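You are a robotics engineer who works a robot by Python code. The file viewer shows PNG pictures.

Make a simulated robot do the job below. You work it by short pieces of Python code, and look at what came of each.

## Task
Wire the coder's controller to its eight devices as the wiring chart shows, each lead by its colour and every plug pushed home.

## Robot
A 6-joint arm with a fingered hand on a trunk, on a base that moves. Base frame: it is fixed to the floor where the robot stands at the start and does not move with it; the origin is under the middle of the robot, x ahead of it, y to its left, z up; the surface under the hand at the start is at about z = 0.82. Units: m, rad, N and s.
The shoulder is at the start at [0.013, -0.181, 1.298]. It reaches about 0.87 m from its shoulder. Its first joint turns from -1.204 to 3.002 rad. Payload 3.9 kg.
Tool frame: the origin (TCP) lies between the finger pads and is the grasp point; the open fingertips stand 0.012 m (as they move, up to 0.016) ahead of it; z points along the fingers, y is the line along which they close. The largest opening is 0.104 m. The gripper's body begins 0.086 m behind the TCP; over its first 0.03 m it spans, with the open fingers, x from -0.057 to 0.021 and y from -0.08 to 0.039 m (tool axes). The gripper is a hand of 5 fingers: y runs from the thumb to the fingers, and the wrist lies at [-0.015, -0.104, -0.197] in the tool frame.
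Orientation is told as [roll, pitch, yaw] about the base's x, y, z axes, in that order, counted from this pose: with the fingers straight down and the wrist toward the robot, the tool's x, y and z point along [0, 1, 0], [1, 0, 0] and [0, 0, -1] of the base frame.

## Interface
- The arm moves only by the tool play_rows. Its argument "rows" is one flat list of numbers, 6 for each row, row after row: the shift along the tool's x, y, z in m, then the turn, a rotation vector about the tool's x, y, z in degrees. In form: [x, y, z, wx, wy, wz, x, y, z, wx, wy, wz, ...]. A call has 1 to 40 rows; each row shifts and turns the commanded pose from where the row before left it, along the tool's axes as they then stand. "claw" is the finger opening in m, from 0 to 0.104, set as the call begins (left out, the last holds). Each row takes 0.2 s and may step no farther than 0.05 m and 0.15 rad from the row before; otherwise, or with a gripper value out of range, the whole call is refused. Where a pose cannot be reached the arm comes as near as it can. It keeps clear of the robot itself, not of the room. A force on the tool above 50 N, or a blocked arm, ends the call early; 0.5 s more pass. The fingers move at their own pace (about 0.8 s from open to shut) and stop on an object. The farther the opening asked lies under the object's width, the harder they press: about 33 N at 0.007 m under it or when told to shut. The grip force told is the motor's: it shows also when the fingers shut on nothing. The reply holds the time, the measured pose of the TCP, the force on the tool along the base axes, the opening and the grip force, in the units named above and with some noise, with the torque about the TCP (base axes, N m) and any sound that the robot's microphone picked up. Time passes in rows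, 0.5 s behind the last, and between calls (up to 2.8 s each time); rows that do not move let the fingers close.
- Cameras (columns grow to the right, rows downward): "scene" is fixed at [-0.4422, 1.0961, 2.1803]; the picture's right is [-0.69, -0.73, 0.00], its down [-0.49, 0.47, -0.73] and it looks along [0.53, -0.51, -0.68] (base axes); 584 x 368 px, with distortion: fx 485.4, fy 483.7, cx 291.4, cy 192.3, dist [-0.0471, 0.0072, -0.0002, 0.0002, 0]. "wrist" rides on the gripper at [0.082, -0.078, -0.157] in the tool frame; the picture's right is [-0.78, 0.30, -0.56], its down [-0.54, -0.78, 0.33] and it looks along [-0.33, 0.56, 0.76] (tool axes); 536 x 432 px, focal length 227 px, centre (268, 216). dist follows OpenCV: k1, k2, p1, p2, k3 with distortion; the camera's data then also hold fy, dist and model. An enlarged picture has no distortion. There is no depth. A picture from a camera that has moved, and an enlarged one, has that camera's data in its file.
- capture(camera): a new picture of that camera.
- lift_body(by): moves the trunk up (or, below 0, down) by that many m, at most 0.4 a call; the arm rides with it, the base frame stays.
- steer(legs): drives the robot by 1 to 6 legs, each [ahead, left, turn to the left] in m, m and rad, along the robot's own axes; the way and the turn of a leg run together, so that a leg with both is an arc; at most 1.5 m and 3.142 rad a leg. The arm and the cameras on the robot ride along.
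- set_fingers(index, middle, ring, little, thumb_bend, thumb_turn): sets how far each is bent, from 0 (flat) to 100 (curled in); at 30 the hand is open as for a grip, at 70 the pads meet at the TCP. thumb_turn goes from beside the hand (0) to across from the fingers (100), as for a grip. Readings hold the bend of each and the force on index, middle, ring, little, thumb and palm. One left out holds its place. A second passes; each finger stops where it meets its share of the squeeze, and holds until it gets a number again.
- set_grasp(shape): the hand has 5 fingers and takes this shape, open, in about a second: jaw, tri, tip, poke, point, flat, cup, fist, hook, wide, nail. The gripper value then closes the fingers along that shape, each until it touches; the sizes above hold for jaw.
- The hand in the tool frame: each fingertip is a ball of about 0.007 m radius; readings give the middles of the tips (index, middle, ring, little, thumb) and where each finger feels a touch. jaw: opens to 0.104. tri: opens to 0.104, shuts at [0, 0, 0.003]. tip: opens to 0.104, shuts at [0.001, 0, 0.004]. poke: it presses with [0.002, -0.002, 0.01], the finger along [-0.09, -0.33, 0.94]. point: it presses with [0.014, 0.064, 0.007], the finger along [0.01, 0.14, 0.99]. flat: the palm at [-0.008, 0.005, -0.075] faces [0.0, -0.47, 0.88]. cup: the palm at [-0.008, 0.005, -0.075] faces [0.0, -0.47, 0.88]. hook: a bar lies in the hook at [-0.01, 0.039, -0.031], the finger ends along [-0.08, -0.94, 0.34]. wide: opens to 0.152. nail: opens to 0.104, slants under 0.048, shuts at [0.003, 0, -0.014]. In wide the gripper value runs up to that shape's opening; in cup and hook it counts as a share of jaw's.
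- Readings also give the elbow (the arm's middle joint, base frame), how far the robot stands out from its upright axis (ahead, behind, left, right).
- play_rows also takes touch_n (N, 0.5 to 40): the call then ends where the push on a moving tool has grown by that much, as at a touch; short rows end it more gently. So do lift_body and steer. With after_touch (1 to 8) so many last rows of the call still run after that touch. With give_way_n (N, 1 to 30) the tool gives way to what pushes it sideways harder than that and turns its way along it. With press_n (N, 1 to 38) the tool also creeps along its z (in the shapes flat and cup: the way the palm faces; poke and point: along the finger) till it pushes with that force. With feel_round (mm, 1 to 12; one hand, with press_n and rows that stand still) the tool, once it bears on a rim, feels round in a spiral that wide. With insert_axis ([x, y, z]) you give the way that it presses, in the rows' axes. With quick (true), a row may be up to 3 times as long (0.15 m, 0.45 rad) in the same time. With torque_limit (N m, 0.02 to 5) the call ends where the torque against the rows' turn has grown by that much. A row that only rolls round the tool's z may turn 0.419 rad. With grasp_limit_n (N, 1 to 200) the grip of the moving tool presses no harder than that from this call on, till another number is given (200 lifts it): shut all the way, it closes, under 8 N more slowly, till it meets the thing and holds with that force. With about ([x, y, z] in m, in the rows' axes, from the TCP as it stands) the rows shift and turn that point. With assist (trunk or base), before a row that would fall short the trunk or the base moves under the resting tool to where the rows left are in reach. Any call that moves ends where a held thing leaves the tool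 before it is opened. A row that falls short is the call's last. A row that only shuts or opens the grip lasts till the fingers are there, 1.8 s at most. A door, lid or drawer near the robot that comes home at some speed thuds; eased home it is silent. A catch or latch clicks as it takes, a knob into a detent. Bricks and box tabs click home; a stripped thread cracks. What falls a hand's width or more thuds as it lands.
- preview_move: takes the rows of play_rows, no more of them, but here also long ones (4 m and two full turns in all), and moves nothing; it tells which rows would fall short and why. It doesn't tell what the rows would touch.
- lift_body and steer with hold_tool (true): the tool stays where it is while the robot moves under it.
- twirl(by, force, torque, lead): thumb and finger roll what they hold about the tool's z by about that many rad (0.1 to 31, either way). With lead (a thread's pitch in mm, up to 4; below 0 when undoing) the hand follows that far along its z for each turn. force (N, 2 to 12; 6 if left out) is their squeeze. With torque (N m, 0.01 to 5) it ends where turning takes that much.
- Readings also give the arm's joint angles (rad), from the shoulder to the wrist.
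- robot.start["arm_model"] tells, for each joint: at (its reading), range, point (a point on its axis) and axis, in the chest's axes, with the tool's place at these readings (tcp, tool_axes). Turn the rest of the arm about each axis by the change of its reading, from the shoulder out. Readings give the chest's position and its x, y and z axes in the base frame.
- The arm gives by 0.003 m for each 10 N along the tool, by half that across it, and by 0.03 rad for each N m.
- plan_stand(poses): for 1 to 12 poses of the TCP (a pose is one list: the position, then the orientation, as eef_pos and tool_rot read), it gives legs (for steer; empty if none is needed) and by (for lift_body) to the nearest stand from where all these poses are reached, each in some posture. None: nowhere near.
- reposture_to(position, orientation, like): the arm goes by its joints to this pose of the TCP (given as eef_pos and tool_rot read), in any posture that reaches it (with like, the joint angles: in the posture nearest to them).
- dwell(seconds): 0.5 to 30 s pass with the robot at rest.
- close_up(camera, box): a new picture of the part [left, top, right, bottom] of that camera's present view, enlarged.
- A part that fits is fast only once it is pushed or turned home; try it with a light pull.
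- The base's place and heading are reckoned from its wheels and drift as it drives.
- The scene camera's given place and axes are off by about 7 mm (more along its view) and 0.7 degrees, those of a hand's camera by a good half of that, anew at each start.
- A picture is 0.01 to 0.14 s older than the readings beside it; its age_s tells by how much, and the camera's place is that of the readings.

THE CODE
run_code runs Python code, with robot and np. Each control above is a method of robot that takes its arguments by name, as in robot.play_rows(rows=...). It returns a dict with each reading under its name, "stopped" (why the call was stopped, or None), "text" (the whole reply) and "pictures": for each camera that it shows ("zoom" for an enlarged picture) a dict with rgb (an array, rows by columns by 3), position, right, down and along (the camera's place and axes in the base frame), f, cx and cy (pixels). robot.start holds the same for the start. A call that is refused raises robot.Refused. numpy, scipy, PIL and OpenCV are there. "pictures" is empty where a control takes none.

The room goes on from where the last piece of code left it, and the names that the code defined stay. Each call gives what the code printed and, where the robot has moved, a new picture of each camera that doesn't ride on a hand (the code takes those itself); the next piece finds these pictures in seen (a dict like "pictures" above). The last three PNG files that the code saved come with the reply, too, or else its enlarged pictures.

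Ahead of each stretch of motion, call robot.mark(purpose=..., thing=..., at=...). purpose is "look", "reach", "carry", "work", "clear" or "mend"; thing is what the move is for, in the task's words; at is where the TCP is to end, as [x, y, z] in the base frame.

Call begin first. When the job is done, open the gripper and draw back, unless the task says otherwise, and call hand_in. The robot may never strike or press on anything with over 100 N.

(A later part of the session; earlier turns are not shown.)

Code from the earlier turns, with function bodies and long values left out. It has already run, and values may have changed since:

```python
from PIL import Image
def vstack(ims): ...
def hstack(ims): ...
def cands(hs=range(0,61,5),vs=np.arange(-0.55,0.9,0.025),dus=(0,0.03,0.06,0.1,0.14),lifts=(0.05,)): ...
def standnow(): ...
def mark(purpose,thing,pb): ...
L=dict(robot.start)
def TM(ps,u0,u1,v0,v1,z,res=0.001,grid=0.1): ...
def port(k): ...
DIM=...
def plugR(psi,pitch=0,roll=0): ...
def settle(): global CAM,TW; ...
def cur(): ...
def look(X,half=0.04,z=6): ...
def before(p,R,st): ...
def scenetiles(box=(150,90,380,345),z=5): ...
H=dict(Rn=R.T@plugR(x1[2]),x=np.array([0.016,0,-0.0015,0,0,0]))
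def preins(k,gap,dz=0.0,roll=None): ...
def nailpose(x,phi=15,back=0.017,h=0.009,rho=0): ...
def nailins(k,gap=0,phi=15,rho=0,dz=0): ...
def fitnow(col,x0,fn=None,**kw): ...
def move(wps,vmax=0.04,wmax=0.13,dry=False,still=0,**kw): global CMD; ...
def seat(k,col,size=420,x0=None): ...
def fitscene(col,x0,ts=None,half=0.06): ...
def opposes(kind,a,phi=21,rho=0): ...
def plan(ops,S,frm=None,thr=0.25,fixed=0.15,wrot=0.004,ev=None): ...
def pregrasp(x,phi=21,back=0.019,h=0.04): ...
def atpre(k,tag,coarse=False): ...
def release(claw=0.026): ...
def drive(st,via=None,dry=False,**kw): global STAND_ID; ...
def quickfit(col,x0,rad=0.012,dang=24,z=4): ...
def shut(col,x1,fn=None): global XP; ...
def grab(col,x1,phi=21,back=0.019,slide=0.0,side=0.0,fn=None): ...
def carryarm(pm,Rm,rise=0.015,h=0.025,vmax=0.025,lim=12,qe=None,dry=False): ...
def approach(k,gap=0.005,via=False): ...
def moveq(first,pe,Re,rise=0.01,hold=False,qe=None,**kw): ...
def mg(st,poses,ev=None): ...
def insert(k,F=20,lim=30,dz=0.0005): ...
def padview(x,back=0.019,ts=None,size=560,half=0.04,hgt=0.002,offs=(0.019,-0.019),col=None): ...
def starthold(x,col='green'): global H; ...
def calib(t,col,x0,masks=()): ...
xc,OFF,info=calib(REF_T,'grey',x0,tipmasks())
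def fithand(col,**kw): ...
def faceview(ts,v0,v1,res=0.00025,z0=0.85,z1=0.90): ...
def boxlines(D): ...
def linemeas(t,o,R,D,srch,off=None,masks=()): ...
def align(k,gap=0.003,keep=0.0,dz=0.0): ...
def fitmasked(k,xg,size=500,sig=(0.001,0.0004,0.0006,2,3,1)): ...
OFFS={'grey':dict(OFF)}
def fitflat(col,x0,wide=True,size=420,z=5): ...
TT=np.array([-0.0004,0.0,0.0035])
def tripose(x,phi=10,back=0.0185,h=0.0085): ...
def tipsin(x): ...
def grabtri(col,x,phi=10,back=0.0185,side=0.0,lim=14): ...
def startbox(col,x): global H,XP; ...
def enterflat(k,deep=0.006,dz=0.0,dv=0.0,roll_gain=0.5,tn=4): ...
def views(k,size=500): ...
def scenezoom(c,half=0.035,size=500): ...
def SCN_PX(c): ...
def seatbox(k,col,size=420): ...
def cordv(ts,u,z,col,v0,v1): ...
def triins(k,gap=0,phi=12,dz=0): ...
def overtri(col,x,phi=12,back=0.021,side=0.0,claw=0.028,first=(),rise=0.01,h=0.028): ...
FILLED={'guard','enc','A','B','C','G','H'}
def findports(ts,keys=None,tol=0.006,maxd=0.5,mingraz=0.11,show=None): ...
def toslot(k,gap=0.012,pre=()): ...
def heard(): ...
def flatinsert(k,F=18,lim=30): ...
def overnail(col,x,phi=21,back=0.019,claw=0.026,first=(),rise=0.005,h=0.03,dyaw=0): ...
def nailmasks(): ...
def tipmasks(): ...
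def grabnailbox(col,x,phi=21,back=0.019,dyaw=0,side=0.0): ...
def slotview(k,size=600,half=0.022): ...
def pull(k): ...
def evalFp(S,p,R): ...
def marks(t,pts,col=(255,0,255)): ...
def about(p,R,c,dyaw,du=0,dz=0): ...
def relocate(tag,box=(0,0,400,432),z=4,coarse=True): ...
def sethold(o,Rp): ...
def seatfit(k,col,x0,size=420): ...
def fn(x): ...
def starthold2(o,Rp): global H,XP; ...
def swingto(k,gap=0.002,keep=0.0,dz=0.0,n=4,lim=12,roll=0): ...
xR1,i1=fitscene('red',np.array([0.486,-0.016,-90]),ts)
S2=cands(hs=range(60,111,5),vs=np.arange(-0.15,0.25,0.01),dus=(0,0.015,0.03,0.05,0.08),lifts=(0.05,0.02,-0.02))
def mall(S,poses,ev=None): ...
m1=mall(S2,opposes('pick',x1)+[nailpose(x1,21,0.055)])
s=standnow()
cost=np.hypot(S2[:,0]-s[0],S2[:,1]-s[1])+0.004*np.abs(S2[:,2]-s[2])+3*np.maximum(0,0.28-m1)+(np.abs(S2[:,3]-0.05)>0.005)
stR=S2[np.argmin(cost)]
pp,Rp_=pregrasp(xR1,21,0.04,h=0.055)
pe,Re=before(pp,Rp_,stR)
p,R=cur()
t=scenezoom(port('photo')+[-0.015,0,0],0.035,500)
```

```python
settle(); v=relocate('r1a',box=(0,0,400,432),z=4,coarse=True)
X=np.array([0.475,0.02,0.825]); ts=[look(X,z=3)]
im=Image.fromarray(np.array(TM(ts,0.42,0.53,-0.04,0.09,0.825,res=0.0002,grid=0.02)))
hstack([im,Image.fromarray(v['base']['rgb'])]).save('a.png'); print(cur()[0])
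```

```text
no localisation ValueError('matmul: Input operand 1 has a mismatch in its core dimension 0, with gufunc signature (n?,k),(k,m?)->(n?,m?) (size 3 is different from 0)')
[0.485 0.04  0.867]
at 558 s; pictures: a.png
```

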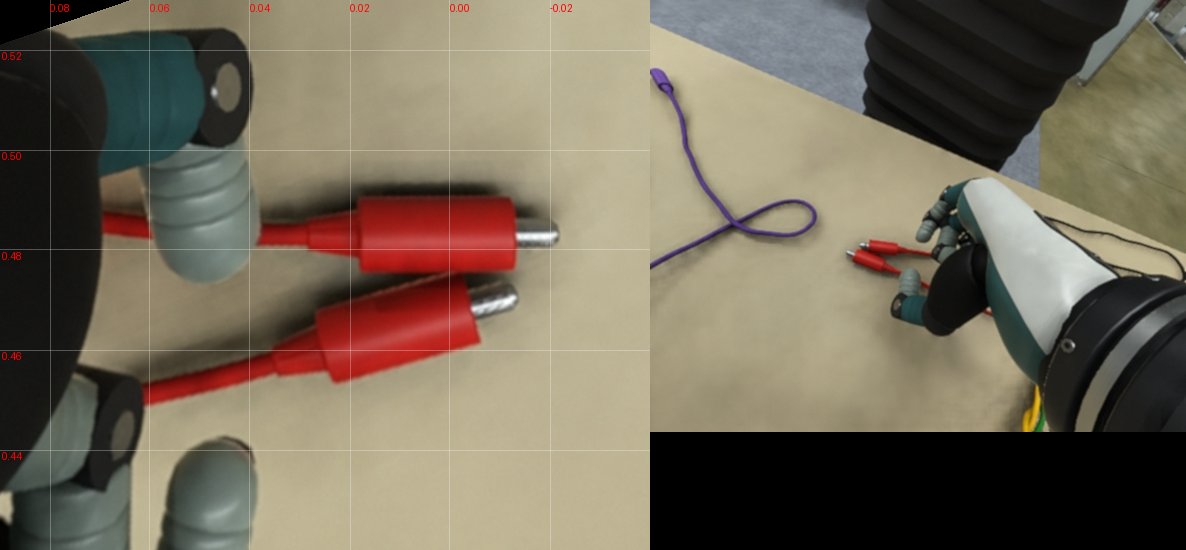

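```python
xR1,i1=fitnow('red',np.array([0.483,-0.0125,-90]),srch=(0.002,0.0012,0.0007)); xR2,i2=fitnow('red',np.array([0.468,-0.0045,-75]),srch=(0.002,0.0012,0.0007))
pg,Rg=nailpose(xR1,21,0.019,h=0.0075); A=plugR(xR1[2]); W_=lambda sl,sd,dz:pg+sl*A[:,0]+sd*A[:,1]+[0,0,dz]
print(A[:,1])
mark('reach','red lead plug',pg)
move([(W_(-0.039,0.007,0.016),Rg,0.012),(W_(-0.039,0.007,0.0015),Rg,0.006),(W_(-0.030,-0.007,0.001),Rg,0.006),(W_(-0.016,-0.005,0.001),Rg,0.006),(W_(0,-0.003,0.0007),Rg,0.005)],claw=0.026)
X=np.array([0.475,0.01,0.825]); ts=[look(X,z=3)]
hstack([i1,Image.fromarray(np.array(TM(ts,0.42,0.53,-0.05,0.07,0.825,res=0.0002,grid=0.02)))]).save('a.png'); tipsin(xR1)
```

```text
fit [484.5 -11.7] [-88.8] n 88 rms 0.11
fit [469.5  -3.8] [-75.6] n 91 rms 0.12
[1.   0.02 0.  ]
t 561.4 stop None tcp [481.1   4.8 812.9] rd-cam [-1.  -2.   1.6] F [-0.6  0.6  2.2] w 0.0265 g 0.1 ff 0.1 1.1
    ['touch: [-, -, -, -, [-0.0032, -0.0242, -0.0066]]']
    miss mm [-0.6 -0.  -0.7] deg [-0.    0.14  0.26] margin 0.34
   tips [array([-19.2, -22.9,   5.9]), array([-20.1,  18.6,   6.4])] [0.1, 0.0, 0.0, 0.1, 1.1, 0.1]
at 561 s; pictures: scene, a.png
```

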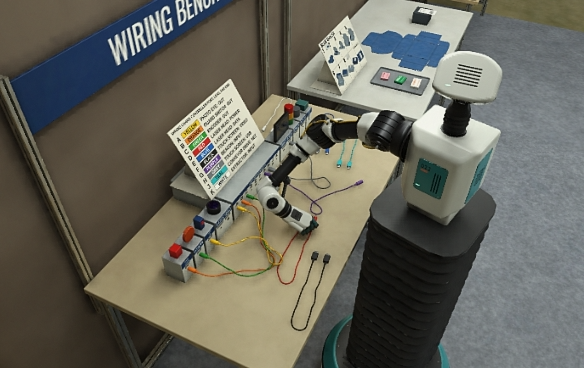

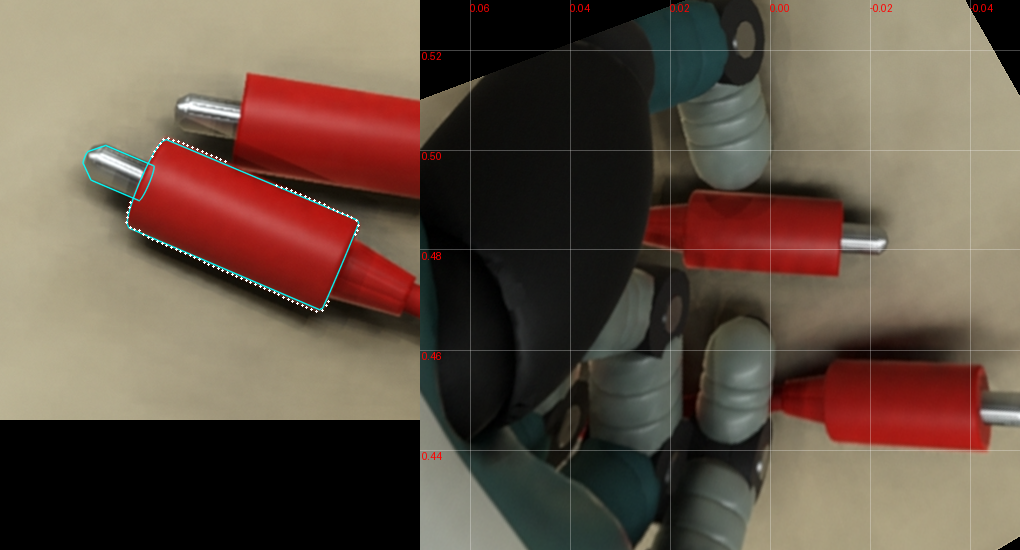

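```python
shut('red',np.array([0.4838,-0.013,-91]))
S3=cands(hs=range(85,106,5),vs=np.arange(-0.1,0.15,0.01),dus=(0,0.015,0.03),lifts=(0.05,))
H['roll']=0
m2=mall(S3,[preins('power',-0.018),preins('power',0.045,dz=0.01),preins('power',0.08,dz=0.02)])
s=standnow(); cost=np.hypot(S3[:,0]-s[0],S3[:,1]-s[1])+0.004*np.abs(S3[:,2]-s[2])+3*np.maximum(0,0.28-m2)
for j in np.argsort(cost)[:4]: print(S3[j].round(3),m2[j].round(2))
stP=S3[np.argmin(cost)]; pm,Rm=before(*preins('power',0.08,dz=0.02),stP); print(pm); carryarm(pm,Rm,rise=0.0,dry=True)
```

```text
tips z [0.827 0.827] [0.1, 0.0, 0.0, 0.1, 1.1, 0.1]
fit [484.  -13.9] [-91.7] n 89 rms 0.30
t 563.6 stop None tcp [480.9   4.4 812.8] rd-cam [-0.9 -1.9  1.7] F [-0.4  0.2  2.8] w 0.0092 g 4.8 ff 5.4 5.3
    ['mean force: [-0.7, -0.18, 2.64]', 'touch: [[0.004, 0.0062, -0.0128], -, -, -, [0.0022, -0.0079, -0.0137]]']
start [20.2  4.  -0.6]
in hand: ahead,left,up mm [21.   0.3 -1.6] yaw,pitch,roll [-1.5 -1.2  0.5] n 58 rms 0.11 score 47
[ 0.05  0.06 90.    0.05] 0.3
[ 0.039  0.04  95.     0.05 ] 0.3
[ 0.05  0.07 90.    0.05] 0.34
[ 0.054  0.04  95.     0.05 ] 0.31
[0.635 0.026 0.877]
jplan qe [-0.47  1.19  1.51 -2.32  1.72  0.06] min sv 0.057 flips 0 elbow 1.19 col 0.31 max tilt 22
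[[0.481, 0.004, 0.838], [0.507, 0.008, 0.844], [0.532, 0.011, 0.851], [0.558, 0.015, 0.858], [0.584, 0.018, 0.864], [0.609, 0.022, 0.871], [0.635, 0.026, 0.877]]
path n 16 margin 0.17 err 0.0000 elbow z 1.175 maxdq 0.09 qend [-0.47  1.19  1.51 -2.32  1.72  0.06]
every row is in reach
at 564 s; pictures: scene, a.png
```

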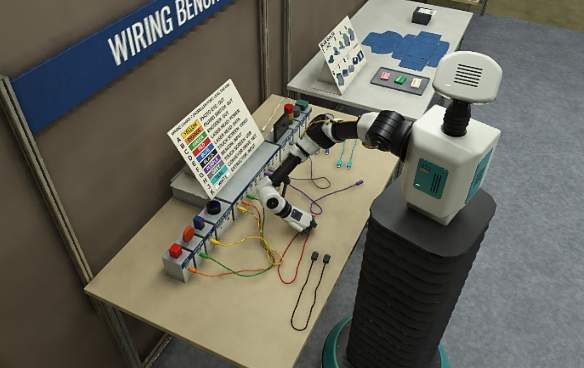

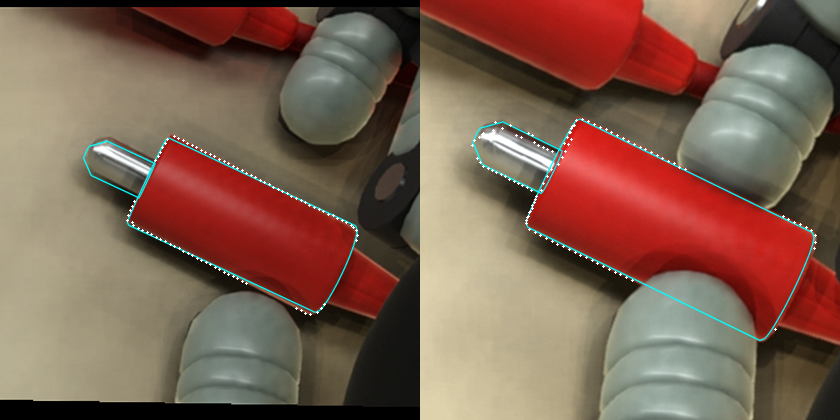

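```python
stP=np.array([0.05,0.07,90,0.05]); print(mg(stP,[preins('power',0.10,dz=0.02)],evalFp))
pm,Rm=before(*preins('power',0.095,dz=0.02),stP)
mark('carry','red lead plug to the laser head POWER',preins('power',0.045,dz=0.01)[0])
carryarm(pm,Rm,rise=0.0,lim=9)
drive(stP)
```

```text
0.30333383527813207
jplan qe [-0.53  1.21  1.57 -2.29  1.71  0.12] min sv 0.055 flips 0 elbow 1.19 col 0.31 max tilt 22
[[0.481, 0.004, 0.838], [0.504, 0.007, 0.844], [0.526, 0.009, 0.851], [0.549, 0.012, 0.858], [0.572, 0.015, 0.864], [0.595, 0.017, 0.871], [0.618, 0.02, 0.877]]
t 567.2 stop None tcp [613.8  19.8 877.1] rd-cam [ 2.8 -3.  -0.3] F [ 0.5 -1.1  0. ] w 0.0079 g 8.6 ff 8.0 7.9
    ['touch: [[0.0042, 0.0068, -0.0129], -, -, -, [0.0016, -0.0078, -0.0134]]']
    miss mm [-3.8  0.  -0.2] deg [ 0.3   0.23 -0.35] margin 0.18
   drive clearance 0.042 tcp u 0.608..0.617 end [0.608 0.196 0.877]
t 569.1 stop None tcp [610.4 195.4 876.1] rd-cam [ 2.3 -2.   0.5] F [0.1 0.2 0.6] w 0.0079 g 9.1 ff 8.1 7.8
    ['touch: [[0.0044, 0.0058, -0.0132], -, -, -, [0.0019, -0.0079, -0.0138]]']
   stand [ 0.054  0.073 89.949  0.05 ]
at 569 s; pictures: scene
```

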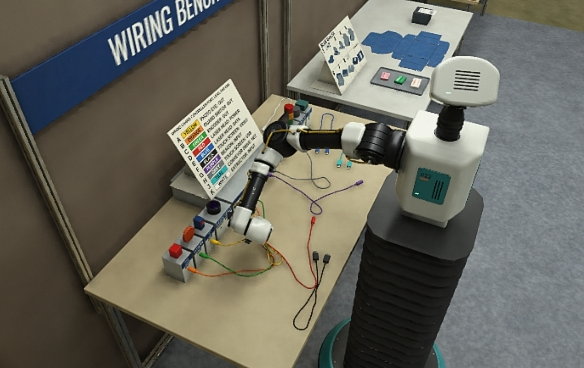

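```python
settle(); im=atpre('power','r1b',coarse=True); ts=scenetiles()
vstack([im,Image.fromarray(np.array(TM(ts,0.36,0.80,-0.3,0.45,0.825,res=0.0008)))]).save('a.png'); print(L['finger forces'])
seat('photo','yellow').save('b.png')
```

```text
in hand: ahead,left,up mm [21.   0.6 -2.1] yaw,pitch,roll [0.3 1.5 0.3] n 54 rms 0.10 score 53
coarse score 4.4 of 5: yaw 0.2 du 0 dv 0
located; shift mm [-0.5  0.6] yaw 0.03 stand [ 0.054  0.071 90.18   0.05 ] resid dv,dz {'power': (0.0, -0.0), 'data': (-0.0, 0.0), 'D': (-0.1, -0.0), 'E': (0.0, 0.0), 'F': (0.1, -0.0)}
tip - socket mm [-96.5   0.4  19.7] yaw,pitch,roll [1.6 2.5 0. ]
[8.1, 0.0, 0.1, 0.0, 7.8, 0.1]
photo depth mm, yaw, pitch [ 9.7 -0.8 -0.9] 99 0.24
at 569 s; pictures: a.png, b.png
```

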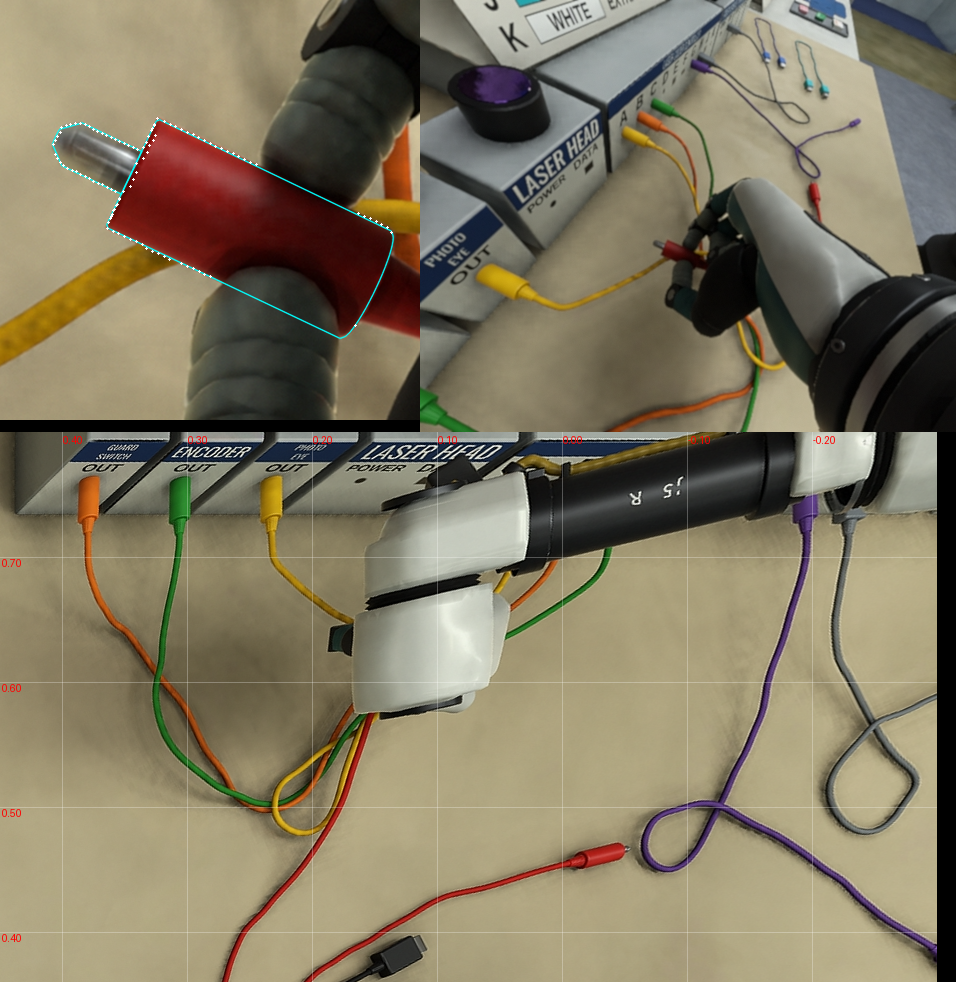

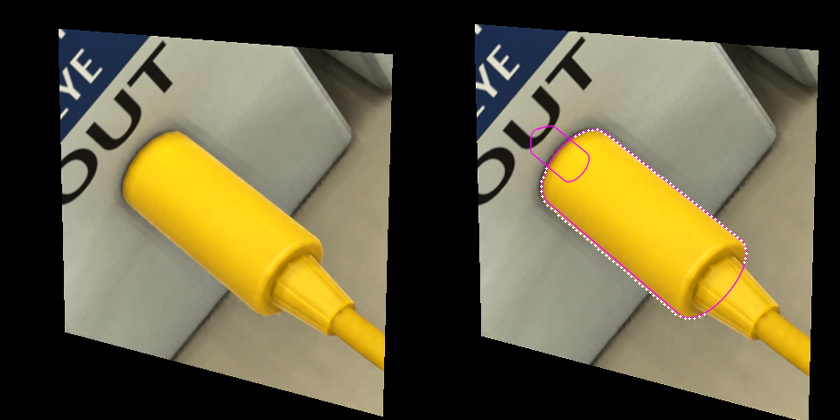

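```python
H['roll']=0
im=approach('power'); ims=[im]
if H['x'][2]>-0.0045 and abs(H['x'][4])<12:
    ok,i2=insert('power'); ims+=i2
hstack(ims).save('a.png')
```

```text
end q [-0.34  1.17  1.1  -2.34  1.56 -0.27]
   arm clearance 0.033 ('cam', array([0.742, 0.277, 1.04 ]))
t 571.2 stop None tcp [702.2 195.1 857.6] rd-cam [ 0.8 -1.4  1.4] F [-0.3  0.8 -0.8] w 0.0079 g 8.9 ff 8.1 7.9
    ['touch: [[0.0043, 0.0055, -0.0132], -, -, -, [0.0016, -0.0078, -0.0142]]']
    miss mm [ 1.1 -1.1 -0.1] deg [ 0.17 -0.04  0.26] margin 0.31
in hand: ahead,left,up mm [20.9  0.4 -2.4] yaw,pitch,roll [ 1.5  2.5 -0. ] n 58 rms 0.03 score 65
tip - socket mm [-4.  -0.6  0.2] yaw,pitch,roll [ 1.5  1.  -0.1]
tip - socket mm [-4.  -0.6  0.2] yaw,pitch,roll [ 1.5  1.  -0.1]
t 573.2 stop stopped in row 8: the force on the tool changed by as much as was asked; the commanded pose now lies on the row's line, as far along as the tool got tcp [709.3 196.1 858.9] rd-cam [ 0.8 -2.   0.7] F [-1.2 -1.7 -0.7] w 0.0079 g 8.9 ff 9.2 7.9
    ['touch: [[0.0036, 0.0059, -0.0134], -, -, -, [0.0022, -0.0079, -0.014]]', "stopped in row 8: the force on the tool changed by as much as was asked; the commanded pose now lies on the row's line, as far along as the tool got"]
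    miss mm [-3.9  0.4  1. ] deg [-0.05 -0.05  0.07] margin 0.43
tip - socket mm [3.  0.4 1.5] yaw,pitch,roll [ 1.6  1.1 -0.2]
   grip point off axis mm [-0.4  0.9]
t 574.0 stop None tcp [709.  196.3 857.9] rd-cam [ 1.7 -3.4  0.6] F [-2.  -2.   0.7] w 0.006 g 29.3 ff 27.6 24.8
    ['touch: [[0.0038, 0.006, -0.0122], -, -, -, [0.0016, -0.0065, -0.014]]']
    miss mm [-0.8  0.2 -1. ] deg [-0.   -0.01 -0.19] margin 0.44
   now [-0.2 -0.1]
tip - socket mm [2.8 0.5 0.5] yaw,pitch,roll [ 1.4  1.1 -0.2]
t 575.5 stop None tcp [719.3 194.1 857.2] rd-cam [-1.3 -1.6  1.3] F [-14.8  -2.9   0.2] w 0.0055 g 30.3 ff 28.6 26.0
    ['mean force: [-7.78, -6.65, -0.3]', 'touch: [[0.0034, 0.0053, -0.0115], -, -, -, [0.0008, -0.0062, -0.0143]]', 'heard: snap']
tip - socket mm [13.2 -1.7 -0.3] yaw,pitch,roll [ 1.3  0.9 -0.2]
SNAP
at 576 s; pictures: scene, a.png
```

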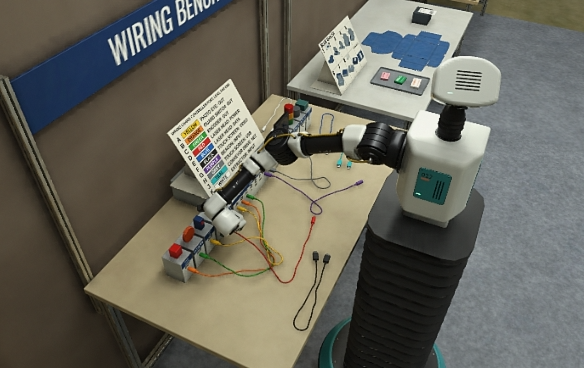

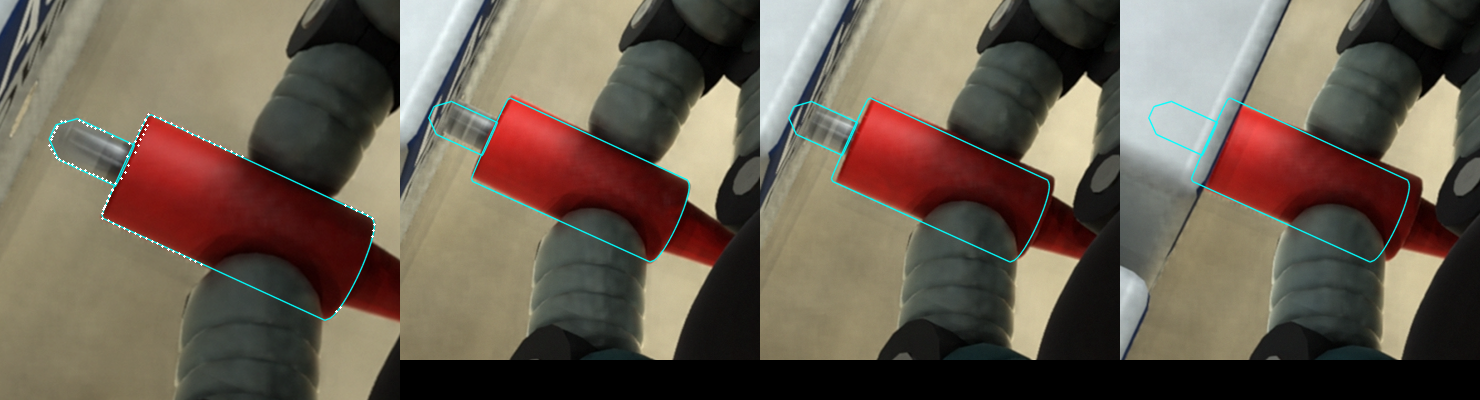

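```python
print(pull('power')); FILLED.add('power')
ts=scenetiles(); SN=ts
im=Image.fromarray(np.array(TM(ts,0.24,0.78,-0.42,0.52,0.825,res=0.0007))); im.save('a.png')
```

```text
t 576.7 stop None tcp [714.8 194.6 858.7] rd-cam [ 1.2 -1.1 -1.1] F [ 5.9 -0.9 -0.9] w 0.0051 g 30.1 ff 28.0 25.8
    ['mean force: [1.35, -1.62, -0.57]', 'touch: [[0.0043, 0.0063, -0.0111], -, -, -, [0.0036, -0.0069, -0.013]]']
tip - socket mm [ 8.6 -1.1  1.3] yaw,pitch,roll [ 1.5  1.2 -0.2]
(np.float64(5.919025239485667), array([ 0.009, -0.001,  0.001]))
at 577 s; pictures: scene, a.png
```

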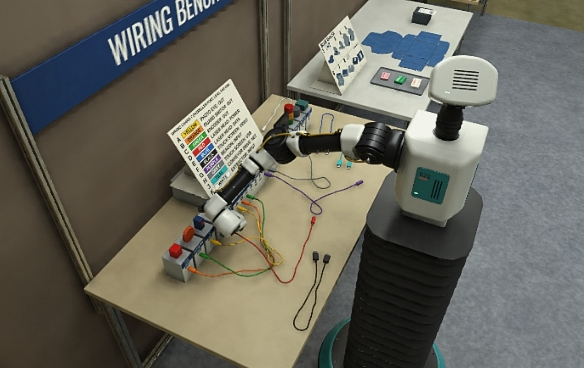

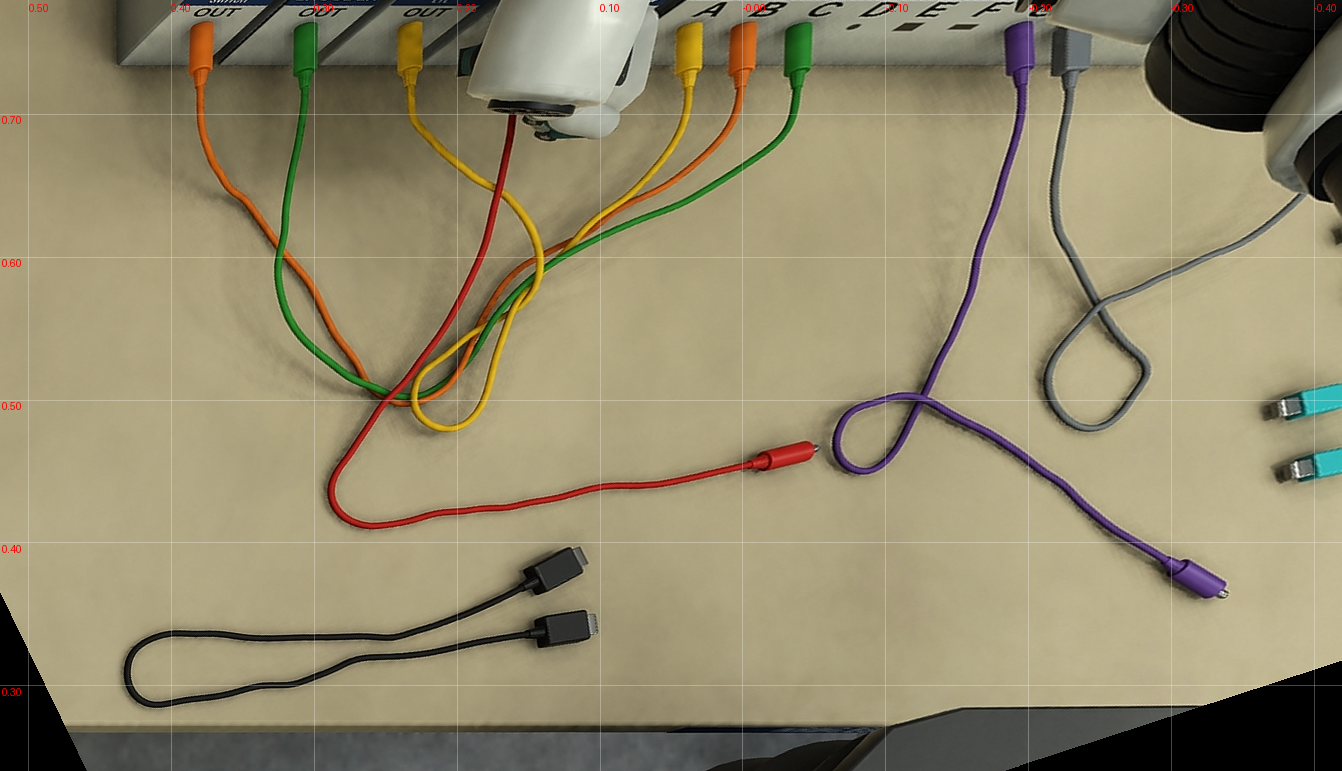

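```python
xR2,i2=fitscene('red',np.array([0.464,-0.042,-77]),ts); i2.save('a.png')
S2=cands(hs=range(65,106,5),vs=np.arange(-0.3,0.15,0.01),dus=(0,0.015,0.03,0.05),lifts=(0.05,))
opsD=[nailins('D',-0.008,16,15),nailins('D',0.055,16,15,dz=0.012),nailins('D',0.10,16,15,dz=0.02)]
sts=plan([opposes('pick',xR2),opsD],S2,ev=evalFp,thr=0.27)
stR=sts[0]; pp,Rp_=pregrasp(xR2,21,0.019,h=0.05); pe,Re=before(pp,Rp_,stR); print(pe, mg(stR,[(pp,Rp_)],evalFp))
p,R=cur(); moveq([(p+[-0.008,0,0.028],R,0.015)],pe,Re,rise=0.015,dry=True)
```

```text
red [463.6 -41.5] -76.8 98 0.1
  stand [ 0.054  0.06  70.     0.05 ] margin 0.38
  stand [ 0.035  0.    65.     0.05 ] margin 0.29
[0.458 0.141 0.859] 0.40212699726202145
jplan qe [-0.62  1.1   1.58 -1.69  1.6   1.02] min sv 0.042 flips 0 elbow 1.21 col 0.32 max tilt 21
[[0.707, 0.195, 0.887], [0.665, 0.186, 0.89], [0.624, 0.177, 0.891], [0.583, 0.168, 0.888], [0.541, 0.159, 0.882], [0.5, 0.15, 0.872], [0.458, 0.141, 0.859]]
path n 12 margin 0.31 err 0.0000 elbow z 1.206 maxdq 0.16 qend [-0.62  1.1   1.58 -1.69  1.6   1.02]
every row is in reach
at 577 s; pictures: scene, a.png
```

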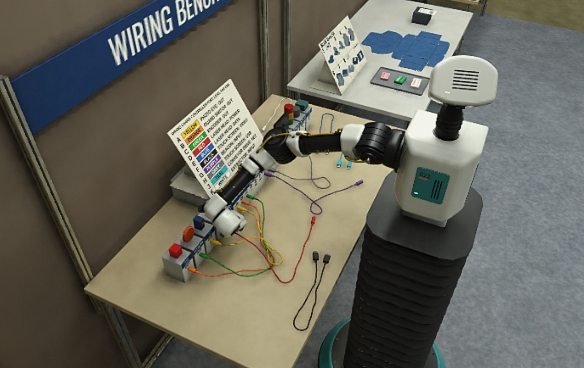

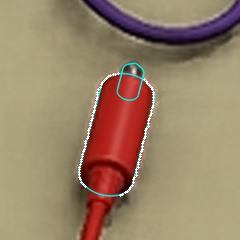

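```python
mark('clear','red lead plug in the laser head POWER',pe)
release(0.026); p,R=cur()
moveq([(p+[-0.008,0,0.028],R,0.015)],pe,Re,rise=0.015)
t=scenezoom(port('power')+[-0.015,0,0],0.035,500); Image.fromarray(t['rgb']).save('a.png')
mark('reach','red lead second plug',nailpose(xR2,21,0.019)[0]); drive(stR)
```

```text
t 579.2 stop None tcp [715.1 194.6 858.7] rd-cam [ 1.1 -1.1 -1. ] F [-0.4 -0.6  0.1] w 0.0267 g 0.2 ff 0.0 0.0
    ['mean force: [0.42, -0.24, -0.08]']
jplan qe [-0.62  1.1   1.58 -1.69  1.6   1.01] min sv 0.041 flips 0 elbow 1.21 col 0.32 max tilt 21
[[0.707, 0.195, 0.887], [0.666, 0.186, 0.89], [0.624, 0.177, 0.891], [0.583, 0.168, 0.888], [0.541, 0.159, 0.882], [0.5, 0.15, 0.872], [0.458, 0.141, 0.859]]
t 582.6 stop None tcp [455.8 144.6 860.7] rd-cam [-0.4 -3.4  0.7] F [0.1 0.1 0.2] w 0.0267 g 0.1 ff 0.0 0.1
    miss mm [-2.3  3.3  1.3] deg [ 0.07  0.07 -0.13] margin 0.31
   drive clearance 0.025 tcp u 0.456..0.463 end [ 0.457 -0.01   0.861]
t 584.2 stop None tcp [455.6 -14.9 860.6] rd-cam [ 0.4 -1.8 -0.9] F [-0.2  0.2 -0.5] w 0.0267 g 0.1 ff 0.0 0.0
   stand [ 0.053  0.06  69.497  0.05 ]
at 584 s; pictures: scene, a.png
```

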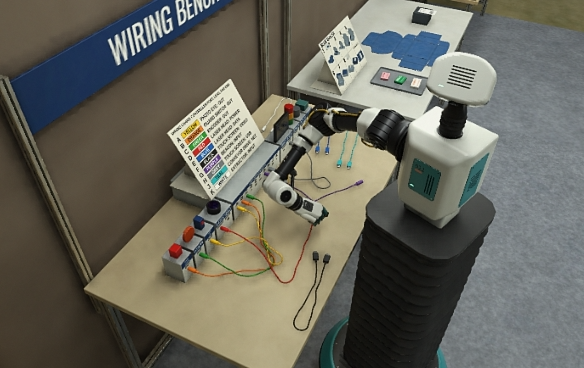

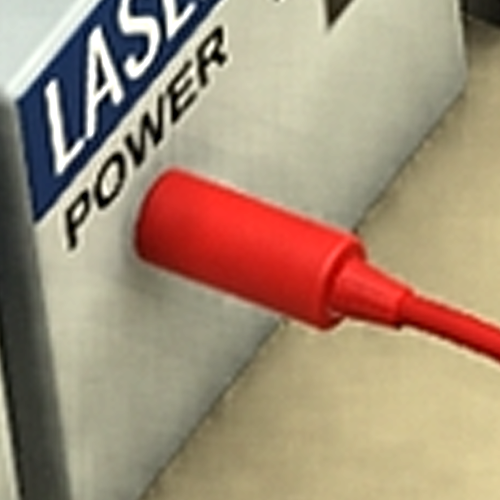

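```python
settle(); x,ts=quickfit('red',xR2); xR,im=fitnow('red',x,srch=(0.002,0.0012,0.0007)); tipsin(xR)
hstack([im,padview(xR,col='red',size=420),Image.fromarray(CAM['rgb'])]).save('a.png')
```

```text
coarse red score 0.91 [463.6 -45.  -76.8]
fit [463.4 -44.7] [-77.5] n 92 rms 0.05
   tips [array([-33.9, -21. ,  54.2]), array([-34. ,  19.2,  54.3])] [0.0, 0.1, 0.0, 0.1, 0.0, 0.1]
at 584 s; pictures: a.png
```

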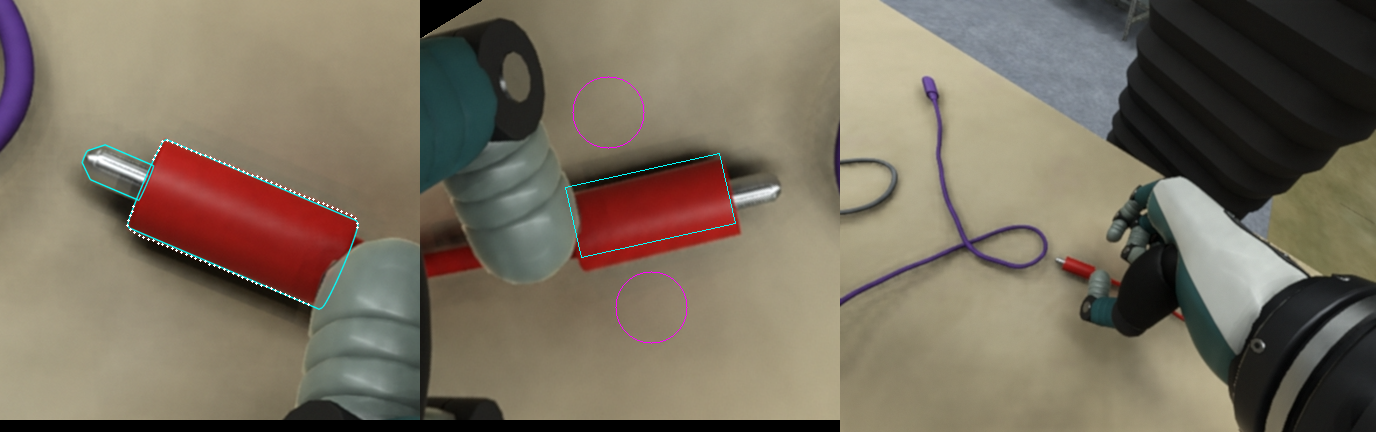

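```python
grab('red',xR); H['roll']=15
S3=cands(hs=range(60,91,5),vs=np.arange(-0.2,0.12,0.01),dus=(0,0.015,0.03),lifts=(0.05,)); s=standnow(); S3=np.vstack([s,S3])
m2=mall(S3,[preins('D',-0.018),preins('D',0.045,dz=0.01),preins('D',0.08,dz=0.02)])
cost=np.hypot(S3[:,0]-s[0],S3[:,1]-s[1])+0.004*np.abs(S3[:,2]-s[2])+3*np.maximum(0,0.27-m2)
print('here',m2[0])
for j in np.argsort(cost)[:5]: print(S3[j].round(3),m2[j].round(2))
stP=S3[np.argmin(cost)]; pm,Rm=before(*preins('D',0.08,dz=0.02),stP); print(pm); carryarm(pm,Rm,rise=0.0,dry=True)
```

```text
t 586.1 stop None tcp [459.9 -28.6 813.1] rd-cam [ 0.8 -3.6  1.2] F [ 0.1 -0.3  2.4] w 0.0268 g 0.1 ff 1.0 1.7
    ['touch: [[-0.0018, 0.015, -0.0081], -, -, -, [-0.0025, -0.0237, -0.0084]]']
    miss mm [-0.4 -0.2  0.2] deg [ 0.09  0.07 -0.03] margin 0.36
   tips z [0.827 0.827] [1.0, 0.2, 0.2, 0.1, 1.7, 0.0]
fit [462.8 -44.4] [-78.3] n 91 rms 0.13
t 587.8 stop None tcp [460.  -28.3 813. ] rd-cam [ 0.8 -3.6  1.3] F [-0.6 -0.3  1.4] w 0.0089 g 3.3 ff 5.7 4.4
    ['mean force: [0.15, 0.24, 2.47]', 'touch: [[0.0029, 0.0068, -0.0117], -, -, -, [0.0027, -0.0081, -0.0149]]']
start [18.  -1.2 -0.7]
in hand: ahead,left,up mm [18.6 -0.3 -1.5] yaw,pitch,roll [-0.1 -0.6 -0.5] n 51 rms 0.17 score 38
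here -1.0
[ 0.046  0.04  60.     0.05 ] 0.33
[ 0.046  0.05  60.     0.05 ] 0.27
[ 0.031  0.05  60.     0.05 ] 0.29
[ 0.031  0.04  60.     0.05 ] 0.36
[ 0.046  0.03  60.     0.05 ] 0.35
[0.639 0.086 0.878]
jplan qe [-0.52  1.27  1.7  -2.38  1.38 -0.08] min sv 0.053 flips 0 elbow 1.18 col 0.31 max tilt 26
[[0.46, -0.028, 0.838], [0.49, -0.009, 0.845], [0.519, 0.009, 0.851], [0.55, 0.028, 0.858], [0.58, 0.048, 0.865], [0.609, 0.067, 0.871], [0.639, 0.086, 0.878]]
path n 18 margin 0.25 err 0.0000 elbow z 1.167 maxdq 0.08 qend [-0.52  1.27  1.7  -2.38  1.38 -0.08]
every row is in reach
at 588 s; pictures: scene, a.png
```

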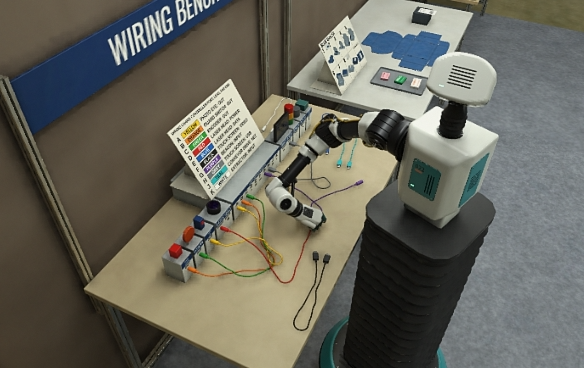

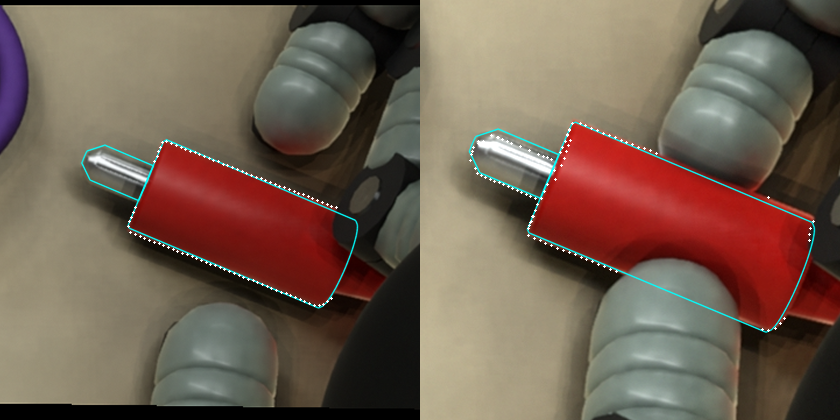

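```python
stP=np.array([0.046,0.035,60,0.05]); print([round(mg(stP,[pp],evalFp),2) for pp in (preins('D',-0.018),preins('D',0.045,dz=0.01),preins('D',0.11,dz=0.02))])
pm,Rm=before(*preins('D',0.105,dz=0.02),stP)
mark('carry','red lead plug to controller socket D',preins('D',0.045,dz=0.01)[0])
carryarm(pm,Rm,rise=0.0,lim=9)
drive(stP)
```

```text
[0.37, 0.45, 0.33]
jplan qe [-0.54  1.26  1.78 -2.41  1.42 -0.02] min sv 0.053 flips 0 elbow 1.18 col 0.31 max tilt 26
[[0.46, -0.028, 0.838], [0.486, -0.009, 0.845], [0.511, 0.01, 0.851], [0.537, 0.029, 0.858], [0.563, 0.048, 0.865], [0.588, 0.067, 0.871], [0.614, 0.087, 0.878]]
t 592.0 stop None tcp [612.8  87.3 876.9] rd-cam [ 1.1 -3.6 -0.3] F [ 0.1 -0.1 -0.8] w 0.0091 g 4.1 ff 4.2 4.1
    ['touch: [[0.003, 0.0054, -0.013], -, -, -, [0.0024, -0.0082, -0.0143]]']
    miss mm [-1.4  0.6 -0.8] deg [0.11 0.06 0.21] margin 0.24
   drive clearance 0.025 tcp u 0.602..0.613 end [ 0.602 -0.03   0.877]
t 593.6 stop None tcp [601.2 -33.1 876.4] rd-cam [ 0.8 -1.3  0.4] F [ 0.5  0.3 -0.1] w 0.0088 g 3.3 ff 4.1 4.2
    ['touch: [[0.0021, 0.0059, -0.0134], -, -, -, [0.0019, -0.0081, -0.0138]]']
   stand [ 0.05   0.037 59.928  0.05 ]
at 594 s; pictures: scene
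```

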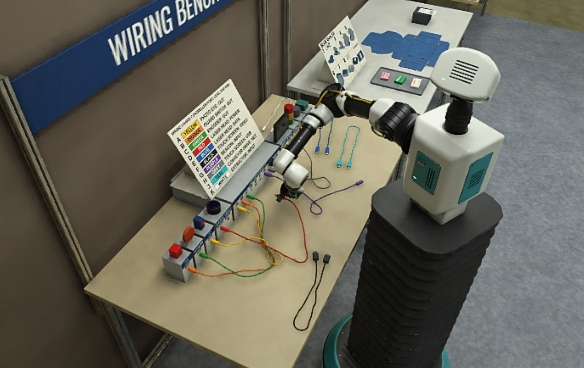

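```python
settle(); im=atpre('D','r2b',coarse=True); ts=scenetiles()
vstack([im,Image.fromarray(np.array(TM(ts,0.28,0.80,-0.3,0.45,0.825,res=0.0008)))]).save('a.png'); print(L['finger forces'])
```

```text
in hand: ahead,left,up mm [18.  -0.7 -2.3] yaw,pitch,roll [ 1.9  4.6 -0.5] n 57 rms 0.17 score 55
coarse score 5.7 of 6: yaw 0.4 du 0 dv 5
located; shift mm [-0.2  0.5] yaw 0.04 stand [ 0.05   0.038 60.367  0.05 ] resid dv,dz {'D': (0.2, -0.1), 'E': (0.1, 0.0), 'F': (-0.0, 0.0), 'J': (-0.1, 0.1), 'K': (-0.1, 0.2)}
tip - socket mm [-108.     3.7   20.5] yaw,pitch,roll [ 1.   5.5 15.1]
[4.1, 0.1, 0.0, 0.1, 4.2, 0.0]
at 594 s; pictures: a.png
```

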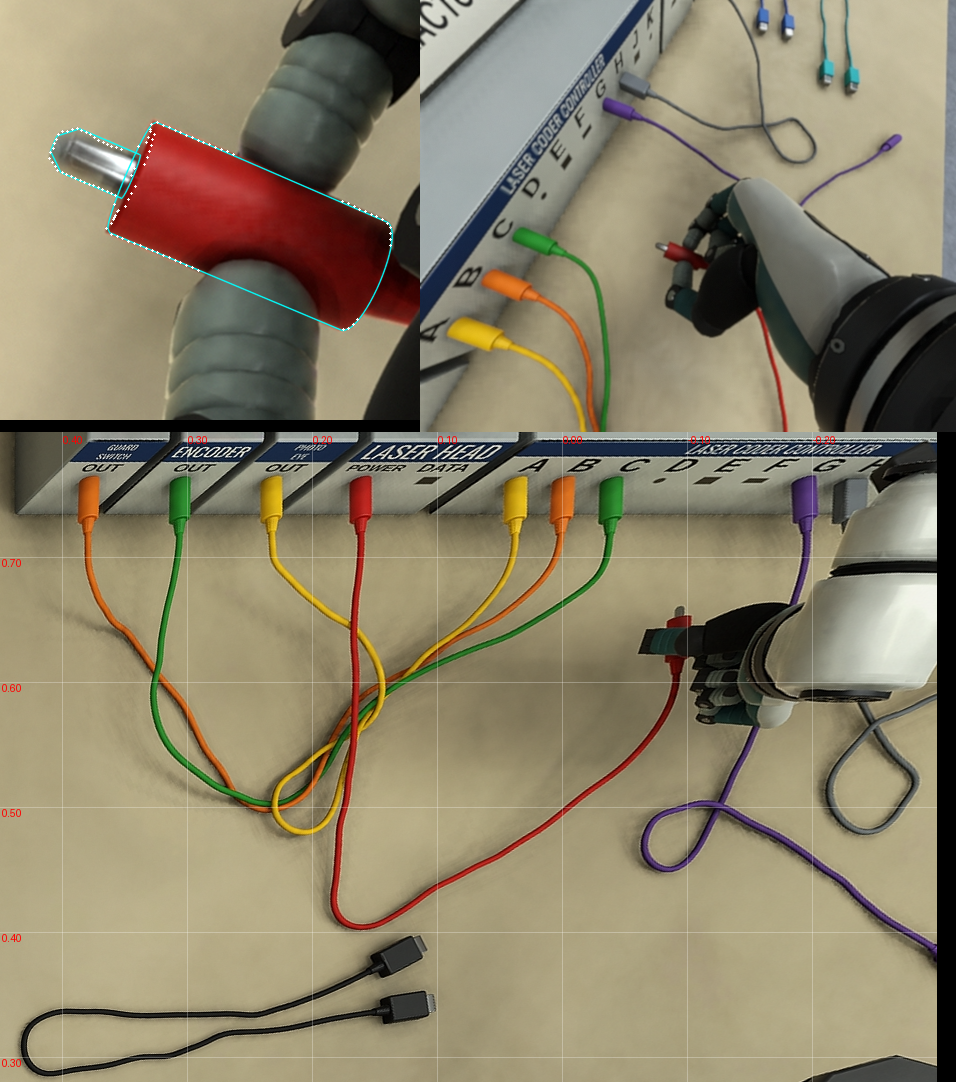

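```python
im=approach('D'); ims=[im]
if H['x'][2]>-0.0045 and abs(H['x'][4])<14:
    ok,i2=insert('D'); ims+=i2
hstack(ims).save('a.png')
```

```text
end q [-0.13  1.08  1.22 -2.44  1.41 -0.59]
   arm clearance 0.046 ('cam', array([ 0.759, -0.005,  1.054]))
t 596.4 stop None tcp [703.4 -28.8 857.3] rd-cam [ 0.5 -1.6  1.1] F [-0.3 -0.5 -0.5] w 0.0088 g 4.1 ff 4.1 4.1
    ['touch: [[0.0032, 0.0063, -0.0127], -, -, -, [0.0018, -0.0081, -0.0148]]']
    miss mm [ 0.4  2.2 -1.1] deg [-0.03 -0.15 -0.1 ] margin 0.46
in hand: ahead,left,up mm [17.8 -0.8 -2.5] yaw,pitch,roll [ 1.8  3.4 -0.4] n 57 rms 0.15 score 56
tip - socket mm [-4.8  2.1 -1.8] yaw,pitch,roll [ 0.1 -1.  15. ]
tip - socket mm [-4.8  2.1 -1.8] yaw,pitch,roll [ 0.1 -1.  15. ]
t 598.9 stop stopped in row 9: the force on the tool changed by as much as was asked; the commanded pose now lies on the row's line, as far along as the tool got tcp [712.6 -31.1 861.9] rd-cam [ 2.1 -2.5 -1.2] F [-1.8 -0.2  0.2] w 0.0079 g 7.6 ff 7.6 7.0
    ['touch: [[0.0027, 0.005, -0.0133], -, -, -, [0.0003, -0.008, -0.0139]]', "stopped in row 9: the force on the tool changed by as much as was asked; the commanded pose now lies on the row's line, as far along as the tool got"]
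    miss mm [-2.6 -0.2  2.3] deg [ 0.05 -0.08  0.  ] margin 0.45
tip - socket mm [ 4.4 -0.2  2.8] yaw,pitch,roll [ 0.1 -0.9 15.1]
   grip point off axis mm [-0.2  3.2]
t 600.4 stop None tcp [712.4 -32.1 859.1] rd-cam [0.8 0.4 1.3] F [-1.5 -1.1  0.4] w 0.0064 g 30.0 ff 21.0 20.8
    ['touch: [[0.0024, 0.0053, -0.0114], -, -, -, [0.0037, -0.008, -0.0124]]']
    miss mm [-0.7 -1.2 -0.4] deg [-0.08  0.05  0.13] margin 0.45
   now [-1.1  0.4]
tip - socket mm [ 4.1 -1.  -0. ] yaw,pitch,roll [ 0.2 -0.9 15. ]
t 601.9 stop None tcp [719.8 -32.6 858.8] rd-cam [ 0.9 -0.3 -0.3] F [-15.4   2.3  -0.9] w 0.0057 g 30.7 ff 26.9 26.9
    ['mean force: [-9.43, -3.28, 1.01]', 'touch: [[0.0024, 0.0047, -0.0115], -, -, -, [0.0025, -0.0079, -0.0124]]', 'heard: snap']
tip - socket mm [11.5 -1.7 -0.3] yaw,pitch,roll [ 0. -1. 15.]
SNAP
at 602 s; pictures: scene, a.png
```

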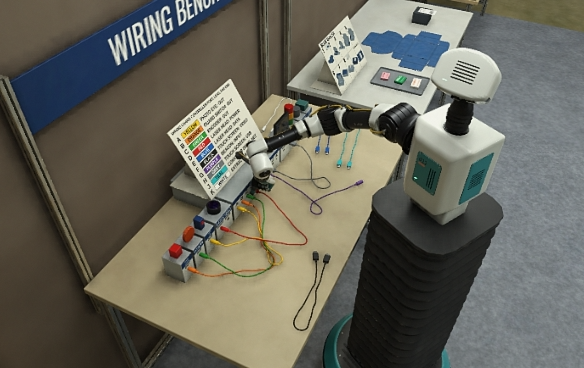

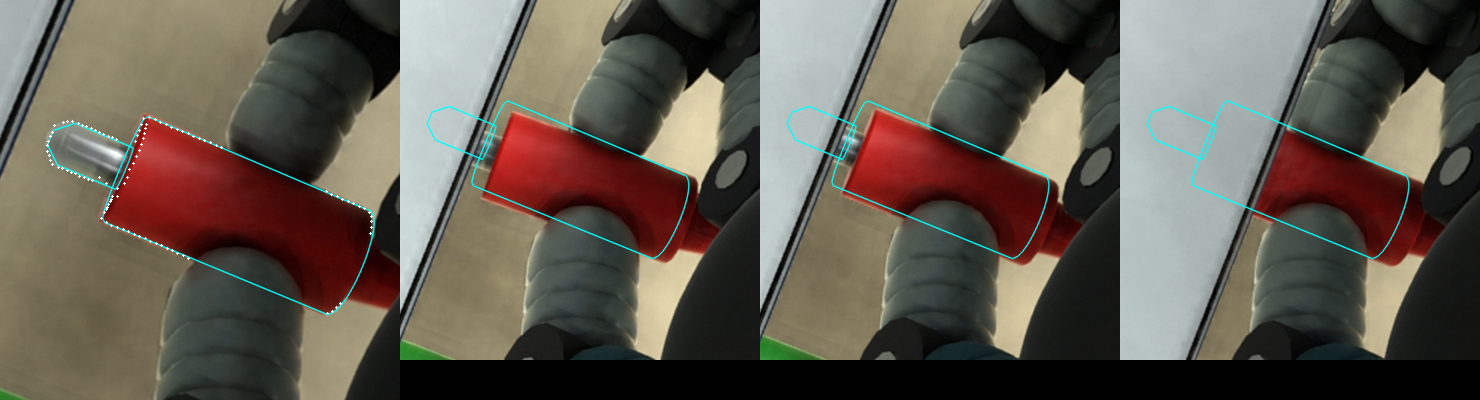

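```python
print(pull('D')); FILLED.add('D')
print(DIM['black'],DIM['grey'],DIM['blue'],OFFS,OFF,TT)
ts=scenetiles(); SN=ts
im=Image.fromarray(np.array(TM(ts,0.24,0.78,-0.42,0.52,0.825,res=0.0007))); im.save('a.png')
```

```text
t 603.1 stop None tcp [717.3 -30.4 859.2] rd-cam [ 1.6 -1.8 -1.2] F [ 3.5  1.1 -1.6] w 0.0054 g 30.4 ff 26.3 27.0
    ['mean force: [0.2, 1.25, -0.44]', 'touch: [[0.0042, 0.0052, -0.0121], -, -, -, [0.0033, -0.0077, -0.0126]]']
tip - socket mm [9.  0.6 0.2] yaw,pitch,roll [ 0.1 -0.8 15. ]
(np.float64(3.5140177639465637), array([0.009, 0.001, 0.   ]))
{'kind': 'box', 'w': 0.019, 'h': 0.0139, 'Lb': 0.03, 'tw': 0.0132, 'th': 0.0036, 'Lt': 0.008} {'kind': 'box', 'w': 0.016, 'h': 0.0139, 'Lb': 0.03, 'tw': 0.012, 'th': 0.0045, 'Lt': 0.009} {'kind': 'box', 'w': 0.016, 'h': 0.0139, 'Lb': 0.03, 'tw': 0.0112, 'th': 0.0072, 'Lt': 0.011} {'grey': {'tipfar': -0.00031148756095505605, 'tipnear': -0.0002106509312169858, 'tipfront': -0.0003247499203733711, 'front': 1.0117598425199356e-05, 'far': -8.035964766741736e-05, 'rear': -0.0003301571375405344, 'near': -6.333939677686021e-05}} {'tipfar': -0.00031148756095505605, 'tipnear': -0.0002106509312169858, 'tipfront': -0.0003247499203733711, 'front': 1.0117598425199356e-05, 'far': -8.035964766741736e-05, 'rear': -0.0003301571375405344, 'near': -6.333939677686021e-05} [-0.     0.     0.004]
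at 603 s; pictures: scene, a.png
```

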